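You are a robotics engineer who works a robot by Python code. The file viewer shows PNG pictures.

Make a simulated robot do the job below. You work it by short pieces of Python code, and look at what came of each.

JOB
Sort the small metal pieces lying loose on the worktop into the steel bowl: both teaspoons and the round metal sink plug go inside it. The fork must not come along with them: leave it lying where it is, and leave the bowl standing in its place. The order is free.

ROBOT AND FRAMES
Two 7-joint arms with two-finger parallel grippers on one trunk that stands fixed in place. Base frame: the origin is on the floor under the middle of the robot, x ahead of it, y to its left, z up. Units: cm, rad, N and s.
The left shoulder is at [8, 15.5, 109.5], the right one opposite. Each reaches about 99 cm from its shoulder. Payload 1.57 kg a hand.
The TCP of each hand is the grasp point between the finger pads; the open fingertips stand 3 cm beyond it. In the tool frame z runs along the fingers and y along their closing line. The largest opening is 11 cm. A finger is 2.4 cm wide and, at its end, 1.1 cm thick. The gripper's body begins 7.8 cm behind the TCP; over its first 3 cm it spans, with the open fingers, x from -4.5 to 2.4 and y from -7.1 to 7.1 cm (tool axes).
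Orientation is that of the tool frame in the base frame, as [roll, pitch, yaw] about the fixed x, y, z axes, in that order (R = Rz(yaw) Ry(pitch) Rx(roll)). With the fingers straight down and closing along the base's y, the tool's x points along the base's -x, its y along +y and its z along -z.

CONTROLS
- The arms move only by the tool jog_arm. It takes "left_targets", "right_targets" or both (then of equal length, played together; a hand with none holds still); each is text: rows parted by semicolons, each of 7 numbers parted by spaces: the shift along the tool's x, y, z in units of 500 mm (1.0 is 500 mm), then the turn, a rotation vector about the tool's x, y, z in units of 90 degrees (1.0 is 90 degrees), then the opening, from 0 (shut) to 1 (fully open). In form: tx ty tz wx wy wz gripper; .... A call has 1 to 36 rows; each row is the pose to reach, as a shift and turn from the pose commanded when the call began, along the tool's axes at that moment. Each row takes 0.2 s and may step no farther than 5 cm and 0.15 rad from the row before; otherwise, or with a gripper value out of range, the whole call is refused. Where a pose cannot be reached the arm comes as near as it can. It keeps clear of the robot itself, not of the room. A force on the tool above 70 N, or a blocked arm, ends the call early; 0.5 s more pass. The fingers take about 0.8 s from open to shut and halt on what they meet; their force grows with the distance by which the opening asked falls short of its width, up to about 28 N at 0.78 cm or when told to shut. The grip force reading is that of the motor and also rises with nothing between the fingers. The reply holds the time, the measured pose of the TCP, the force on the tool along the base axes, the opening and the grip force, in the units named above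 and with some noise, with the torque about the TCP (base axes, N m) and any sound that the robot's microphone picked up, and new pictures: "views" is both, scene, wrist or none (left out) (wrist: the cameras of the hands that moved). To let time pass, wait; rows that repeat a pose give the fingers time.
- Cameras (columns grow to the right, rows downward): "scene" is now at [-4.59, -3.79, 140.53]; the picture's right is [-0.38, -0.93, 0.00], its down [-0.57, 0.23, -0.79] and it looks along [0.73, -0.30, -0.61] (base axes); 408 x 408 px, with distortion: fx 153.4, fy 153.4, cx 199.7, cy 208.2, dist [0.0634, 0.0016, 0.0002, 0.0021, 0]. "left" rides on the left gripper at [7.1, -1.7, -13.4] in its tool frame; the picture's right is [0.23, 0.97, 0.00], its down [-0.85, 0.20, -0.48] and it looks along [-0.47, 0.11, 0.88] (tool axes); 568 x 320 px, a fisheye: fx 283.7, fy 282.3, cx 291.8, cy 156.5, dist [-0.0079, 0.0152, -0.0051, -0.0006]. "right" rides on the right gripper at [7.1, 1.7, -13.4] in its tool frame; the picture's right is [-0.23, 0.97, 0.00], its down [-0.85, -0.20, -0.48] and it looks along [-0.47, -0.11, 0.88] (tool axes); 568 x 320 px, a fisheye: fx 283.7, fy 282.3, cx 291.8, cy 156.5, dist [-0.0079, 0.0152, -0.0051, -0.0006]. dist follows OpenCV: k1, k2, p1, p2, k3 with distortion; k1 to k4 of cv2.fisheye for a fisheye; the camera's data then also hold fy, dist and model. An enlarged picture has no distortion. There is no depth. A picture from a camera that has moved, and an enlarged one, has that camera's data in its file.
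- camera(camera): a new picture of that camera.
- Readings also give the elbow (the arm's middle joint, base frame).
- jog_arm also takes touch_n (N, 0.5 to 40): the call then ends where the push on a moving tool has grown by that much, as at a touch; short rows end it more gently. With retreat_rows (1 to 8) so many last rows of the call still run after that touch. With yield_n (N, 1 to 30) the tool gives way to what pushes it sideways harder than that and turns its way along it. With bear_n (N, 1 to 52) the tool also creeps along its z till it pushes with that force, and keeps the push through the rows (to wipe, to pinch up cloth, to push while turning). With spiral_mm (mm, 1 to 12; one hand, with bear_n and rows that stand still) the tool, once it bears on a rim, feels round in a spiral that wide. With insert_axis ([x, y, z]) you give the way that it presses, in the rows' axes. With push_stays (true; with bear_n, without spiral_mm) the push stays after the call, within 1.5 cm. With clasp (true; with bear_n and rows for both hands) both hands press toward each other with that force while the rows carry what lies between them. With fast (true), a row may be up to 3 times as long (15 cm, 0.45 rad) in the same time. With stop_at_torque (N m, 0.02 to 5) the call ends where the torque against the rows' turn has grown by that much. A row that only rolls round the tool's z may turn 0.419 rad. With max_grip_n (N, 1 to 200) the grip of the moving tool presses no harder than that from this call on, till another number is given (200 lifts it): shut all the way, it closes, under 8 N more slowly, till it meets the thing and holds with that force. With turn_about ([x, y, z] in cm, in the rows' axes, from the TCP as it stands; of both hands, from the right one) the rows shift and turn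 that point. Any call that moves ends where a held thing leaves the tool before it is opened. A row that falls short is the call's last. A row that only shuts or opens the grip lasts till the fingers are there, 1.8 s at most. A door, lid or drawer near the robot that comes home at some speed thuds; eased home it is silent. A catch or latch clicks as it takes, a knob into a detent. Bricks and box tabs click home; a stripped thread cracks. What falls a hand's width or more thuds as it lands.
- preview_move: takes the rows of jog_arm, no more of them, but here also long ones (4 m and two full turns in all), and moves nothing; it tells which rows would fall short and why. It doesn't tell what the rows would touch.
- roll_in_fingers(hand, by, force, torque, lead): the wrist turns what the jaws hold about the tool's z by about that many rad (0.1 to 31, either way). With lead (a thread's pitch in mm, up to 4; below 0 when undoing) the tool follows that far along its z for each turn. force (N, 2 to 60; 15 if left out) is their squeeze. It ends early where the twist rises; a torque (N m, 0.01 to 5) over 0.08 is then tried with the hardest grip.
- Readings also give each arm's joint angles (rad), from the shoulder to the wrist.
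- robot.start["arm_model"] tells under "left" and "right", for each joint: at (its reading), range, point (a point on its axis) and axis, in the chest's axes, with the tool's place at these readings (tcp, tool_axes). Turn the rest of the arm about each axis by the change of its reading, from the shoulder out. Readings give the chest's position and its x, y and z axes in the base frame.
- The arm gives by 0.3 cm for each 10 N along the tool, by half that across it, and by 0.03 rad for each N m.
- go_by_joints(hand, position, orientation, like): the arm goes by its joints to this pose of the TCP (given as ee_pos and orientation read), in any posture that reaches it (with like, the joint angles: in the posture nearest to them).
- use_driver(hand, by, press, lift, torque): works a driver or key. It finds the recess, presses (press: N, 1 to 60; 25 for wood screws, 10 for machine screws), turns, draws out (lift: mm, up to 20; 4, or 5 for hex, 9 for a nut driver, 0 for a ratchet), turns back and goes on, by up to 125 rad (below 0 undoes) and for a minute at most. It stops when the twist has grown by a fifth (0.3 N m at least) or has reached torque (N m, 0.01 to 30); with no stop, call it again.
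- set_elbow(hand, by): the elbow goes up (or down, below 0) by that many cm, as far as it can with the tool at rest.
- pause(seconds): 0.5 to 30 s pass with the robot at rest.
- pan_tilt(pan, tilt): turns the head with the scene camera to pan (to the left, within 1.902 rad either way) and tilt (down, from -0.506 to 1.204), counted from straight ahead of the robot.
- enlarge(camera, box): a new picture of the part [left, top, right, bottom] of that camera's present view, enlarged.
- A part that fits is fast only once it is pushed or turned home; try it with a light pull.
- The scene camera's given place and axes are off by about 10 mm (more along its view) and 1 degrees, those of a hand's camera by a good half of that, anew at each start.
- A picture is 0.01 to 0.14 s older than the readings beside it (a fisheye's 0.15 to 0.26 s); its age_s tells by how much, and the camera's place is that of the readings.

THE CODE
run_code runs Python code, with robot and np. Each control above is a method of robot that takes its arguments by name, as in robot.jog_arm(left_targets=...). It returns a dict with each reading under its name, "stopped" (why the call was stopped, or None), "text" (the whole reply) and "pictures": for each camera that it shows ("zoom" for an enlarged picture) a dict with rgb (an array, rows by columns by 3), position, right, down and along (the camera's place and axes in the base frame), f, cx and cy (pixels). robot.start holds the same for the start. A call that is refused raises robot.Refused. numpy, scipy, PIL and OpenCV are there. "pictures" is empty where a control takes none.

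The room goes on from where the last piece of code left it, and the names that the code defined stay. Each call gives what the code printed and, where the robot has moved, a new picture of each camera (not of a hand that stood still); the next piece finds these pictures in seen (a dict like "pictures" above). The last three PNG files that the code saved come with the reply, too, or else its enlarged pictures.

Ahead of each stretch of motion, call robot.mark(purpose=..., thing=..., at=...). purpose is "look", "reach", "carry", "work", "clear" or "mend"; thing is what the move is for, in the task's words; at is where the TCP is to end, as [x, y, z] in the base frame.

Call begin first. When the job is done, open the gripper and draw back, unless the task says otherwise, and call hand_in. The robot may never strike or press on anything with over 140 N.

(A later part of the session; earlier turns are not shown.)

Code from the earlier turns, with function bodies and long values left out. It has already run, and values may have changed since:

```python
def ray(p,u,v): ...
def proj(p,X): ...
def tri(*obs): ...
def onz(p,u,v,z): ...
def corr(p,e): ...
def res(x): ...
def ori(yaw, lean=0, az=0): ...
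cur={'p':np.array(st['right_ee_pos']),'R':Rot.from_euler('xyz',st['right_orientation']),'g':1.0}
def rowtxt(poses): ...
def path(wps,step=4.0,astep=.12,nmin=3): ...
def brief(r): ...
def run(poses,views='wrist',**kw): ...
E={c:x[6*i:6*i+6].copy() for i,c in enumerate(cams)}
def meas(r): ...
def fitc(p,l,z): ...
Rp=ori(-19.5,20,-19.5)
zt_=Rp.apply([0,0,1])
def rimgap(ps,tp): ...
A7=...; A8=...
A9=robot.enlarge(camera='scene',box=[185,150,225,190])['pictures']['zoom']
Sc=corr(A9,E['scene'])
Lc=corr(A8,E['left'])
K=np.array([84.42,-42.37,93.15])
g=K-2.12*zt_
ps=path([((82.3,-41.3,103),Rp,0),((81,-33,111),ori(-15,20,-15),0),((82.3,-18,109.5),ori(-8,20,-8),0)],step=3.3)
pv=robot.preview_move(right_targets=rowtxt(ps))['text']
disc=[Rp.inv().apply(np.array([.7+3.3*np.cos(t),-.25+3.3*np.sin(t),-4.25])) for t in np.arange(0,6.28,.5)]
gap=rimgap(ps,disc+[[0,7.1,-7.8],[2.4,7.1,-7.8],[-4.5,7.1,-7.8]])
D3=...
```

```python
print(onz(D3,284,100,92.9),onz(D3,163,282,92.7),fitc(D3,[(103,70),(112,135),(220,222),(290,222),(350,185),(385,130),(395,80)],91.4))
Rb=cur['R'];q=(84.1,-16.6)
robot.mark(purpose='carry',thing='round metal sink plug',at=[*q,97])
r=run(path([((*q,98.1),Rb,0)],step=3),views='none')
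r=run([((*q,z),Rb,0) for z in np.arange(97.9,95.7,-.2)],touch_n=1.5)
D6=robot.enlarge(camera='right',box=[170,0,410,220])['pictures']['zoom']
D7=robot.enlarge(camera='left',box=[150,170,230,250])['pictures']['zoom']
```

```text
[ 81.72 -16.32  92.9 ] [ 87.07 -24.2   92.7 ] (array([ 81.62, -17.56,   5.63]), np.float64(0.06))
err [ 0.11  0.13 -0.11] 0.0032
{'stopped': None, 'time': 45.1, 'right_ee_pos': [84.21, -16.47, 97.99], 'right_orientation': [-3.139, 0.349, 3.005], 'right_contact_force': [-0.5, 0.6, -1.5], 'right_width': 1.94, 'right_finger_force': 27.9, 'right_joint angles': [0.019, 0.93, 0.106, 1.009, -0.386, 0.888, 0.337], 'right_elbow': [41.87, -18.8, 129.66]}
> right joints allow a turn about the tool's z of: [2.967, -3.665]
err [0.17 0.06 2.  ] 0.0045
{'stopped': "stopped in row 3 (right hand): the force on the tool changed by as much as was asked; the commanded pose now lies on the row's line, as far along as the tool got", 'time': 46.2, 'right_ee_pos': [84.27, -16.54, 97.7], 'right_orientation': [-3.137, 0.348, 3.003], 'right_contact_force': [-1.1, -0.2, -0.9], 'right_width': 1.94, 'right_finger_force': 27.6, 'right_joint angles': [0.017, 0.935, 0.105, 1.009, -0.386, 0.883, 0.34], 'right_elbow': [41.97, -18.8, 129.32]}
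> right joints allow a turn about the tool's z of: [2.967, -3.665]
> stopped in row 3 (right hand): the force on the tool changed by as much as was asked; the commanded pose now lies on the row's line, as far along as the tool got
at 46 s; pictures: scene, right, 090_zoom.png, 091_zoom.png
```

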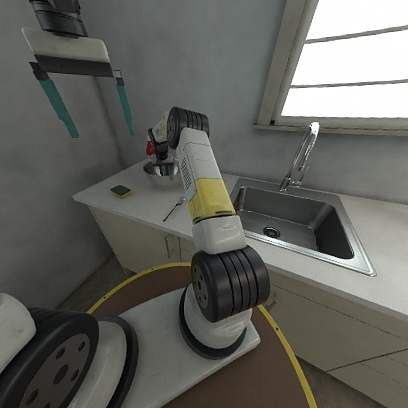

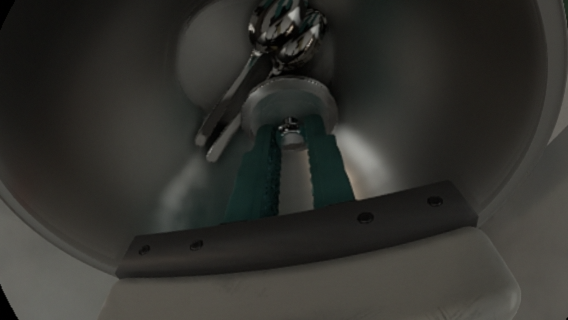

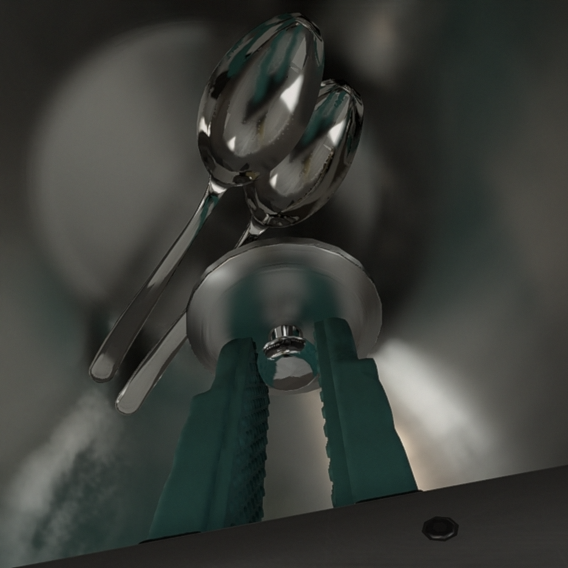

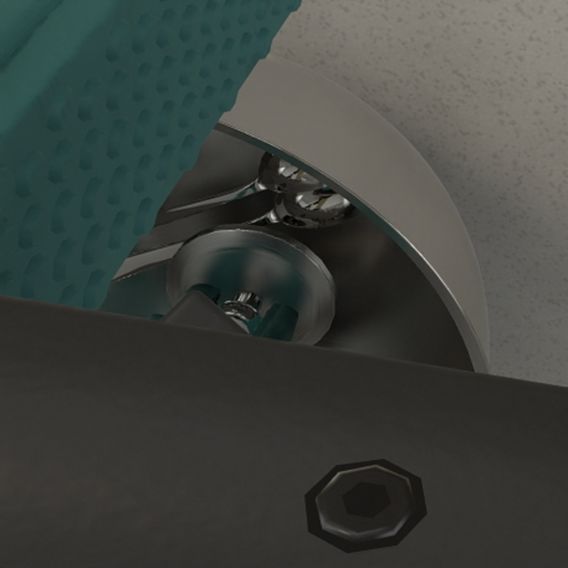

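```python
robot.mark(purpose='clear',thing='round metal sink plug',at=[74,-18.5,117])
r=run([(cur['p'],cur['R'],.4)],views='none')
ps=path([((81.5,-17.2,107.5),cur['R'],.5),((74,-18.5,117),ori(-8,16,-8),1.0)],step=3.3)
pv=robot.preview_move(right_targets=rowtxt(ps))['text'];gap=rimgap(ps,[[0,6.6,3],[0,-6.6,3],[7.1,1.7,-13.4]]);print(pv,gap)
if pv.startswith('every') and gap>3:
    r=run(ps)
    F1=robot.enlarge(camera='right',box=[190,0,370,170])['pictures']['zoom']
    F2=robot.enlarge(camera='scene',box=[130,130,240,240])['pictures']['zoom']
    F3=robot.enlarge(camera='left',box=[50,10,260,220])['pictures']['zoom']
```

```text
err [-0.23  0.06 -0.04] 0.002
{'stopped': None, 'time': 47.2, 'right_ee_pos': [84.04, -16.48, 97.66], 'right_orientation': [-3.139, 0.348, 3.003], 'right_contact_force': [0.2, 0.7, -0.2], 'right_width': 4.36, 'right_finger_force': 0.0, 'right_joint angles': [0.016, 0.934, 0.105, 1.012, -0.386, 0.883, 0.34], 'right_elbow': [42.07, -18.78, 129.45]}
> right joints allow a turn about the tool's z of: [2.967, -3.665]
every row is in reach 5.0146776718434145
err [-0.23  0.08 -0.03] 0.0088
{'stopped': None, 'time': 49.6, 'right_ee_pos': [73.77, -18.42, 116.97], 'right_orientation': [-3.141, 0.288, 3.003], 'right_contact_force': [-0.2, 0.6, 0.0], 'right_width': 10.95, 'right_finger_force': 0.1, 'right_joint angles': [0.026, 0.548, 0.133, 1.155, -0.305, 1.182, 0.272], 'right_elbow': [31.87, -20.55, 140.53]}
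> right joints allow a turn about the tool's z of: [2.967, -3.491]
at 50 s; pictures: scene, right, 096_zoom.png, 097_zoom.png, 098_zoom.png
```

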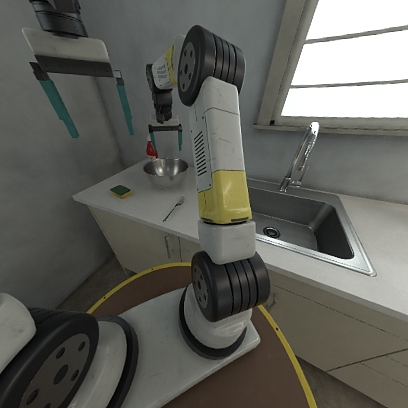

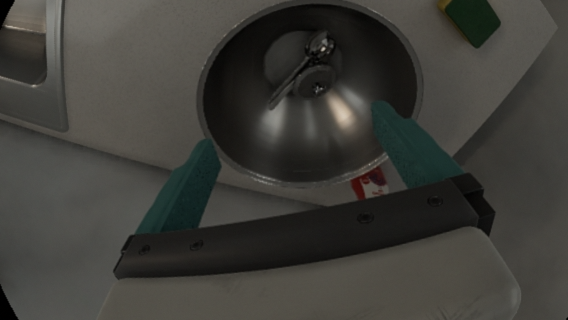

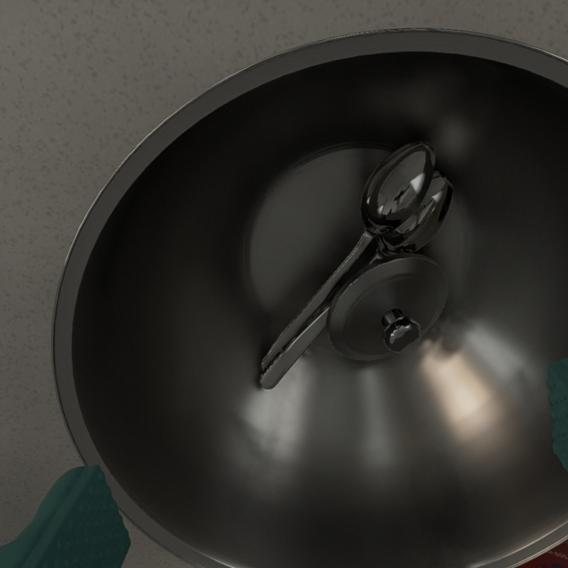

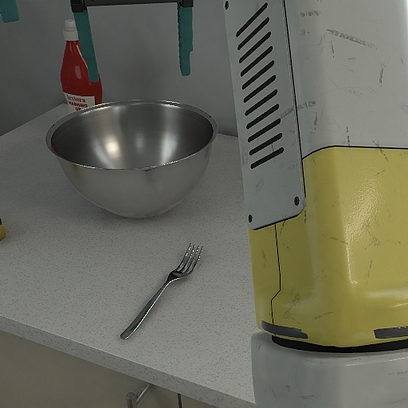

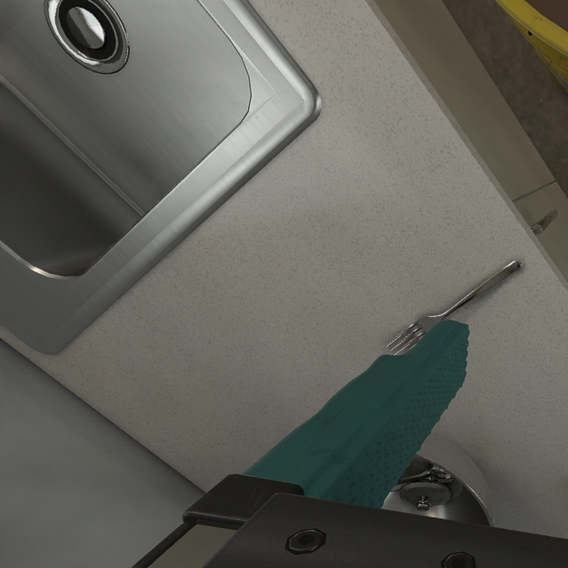

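Request:
hand_in()

```text
Handed in.
```

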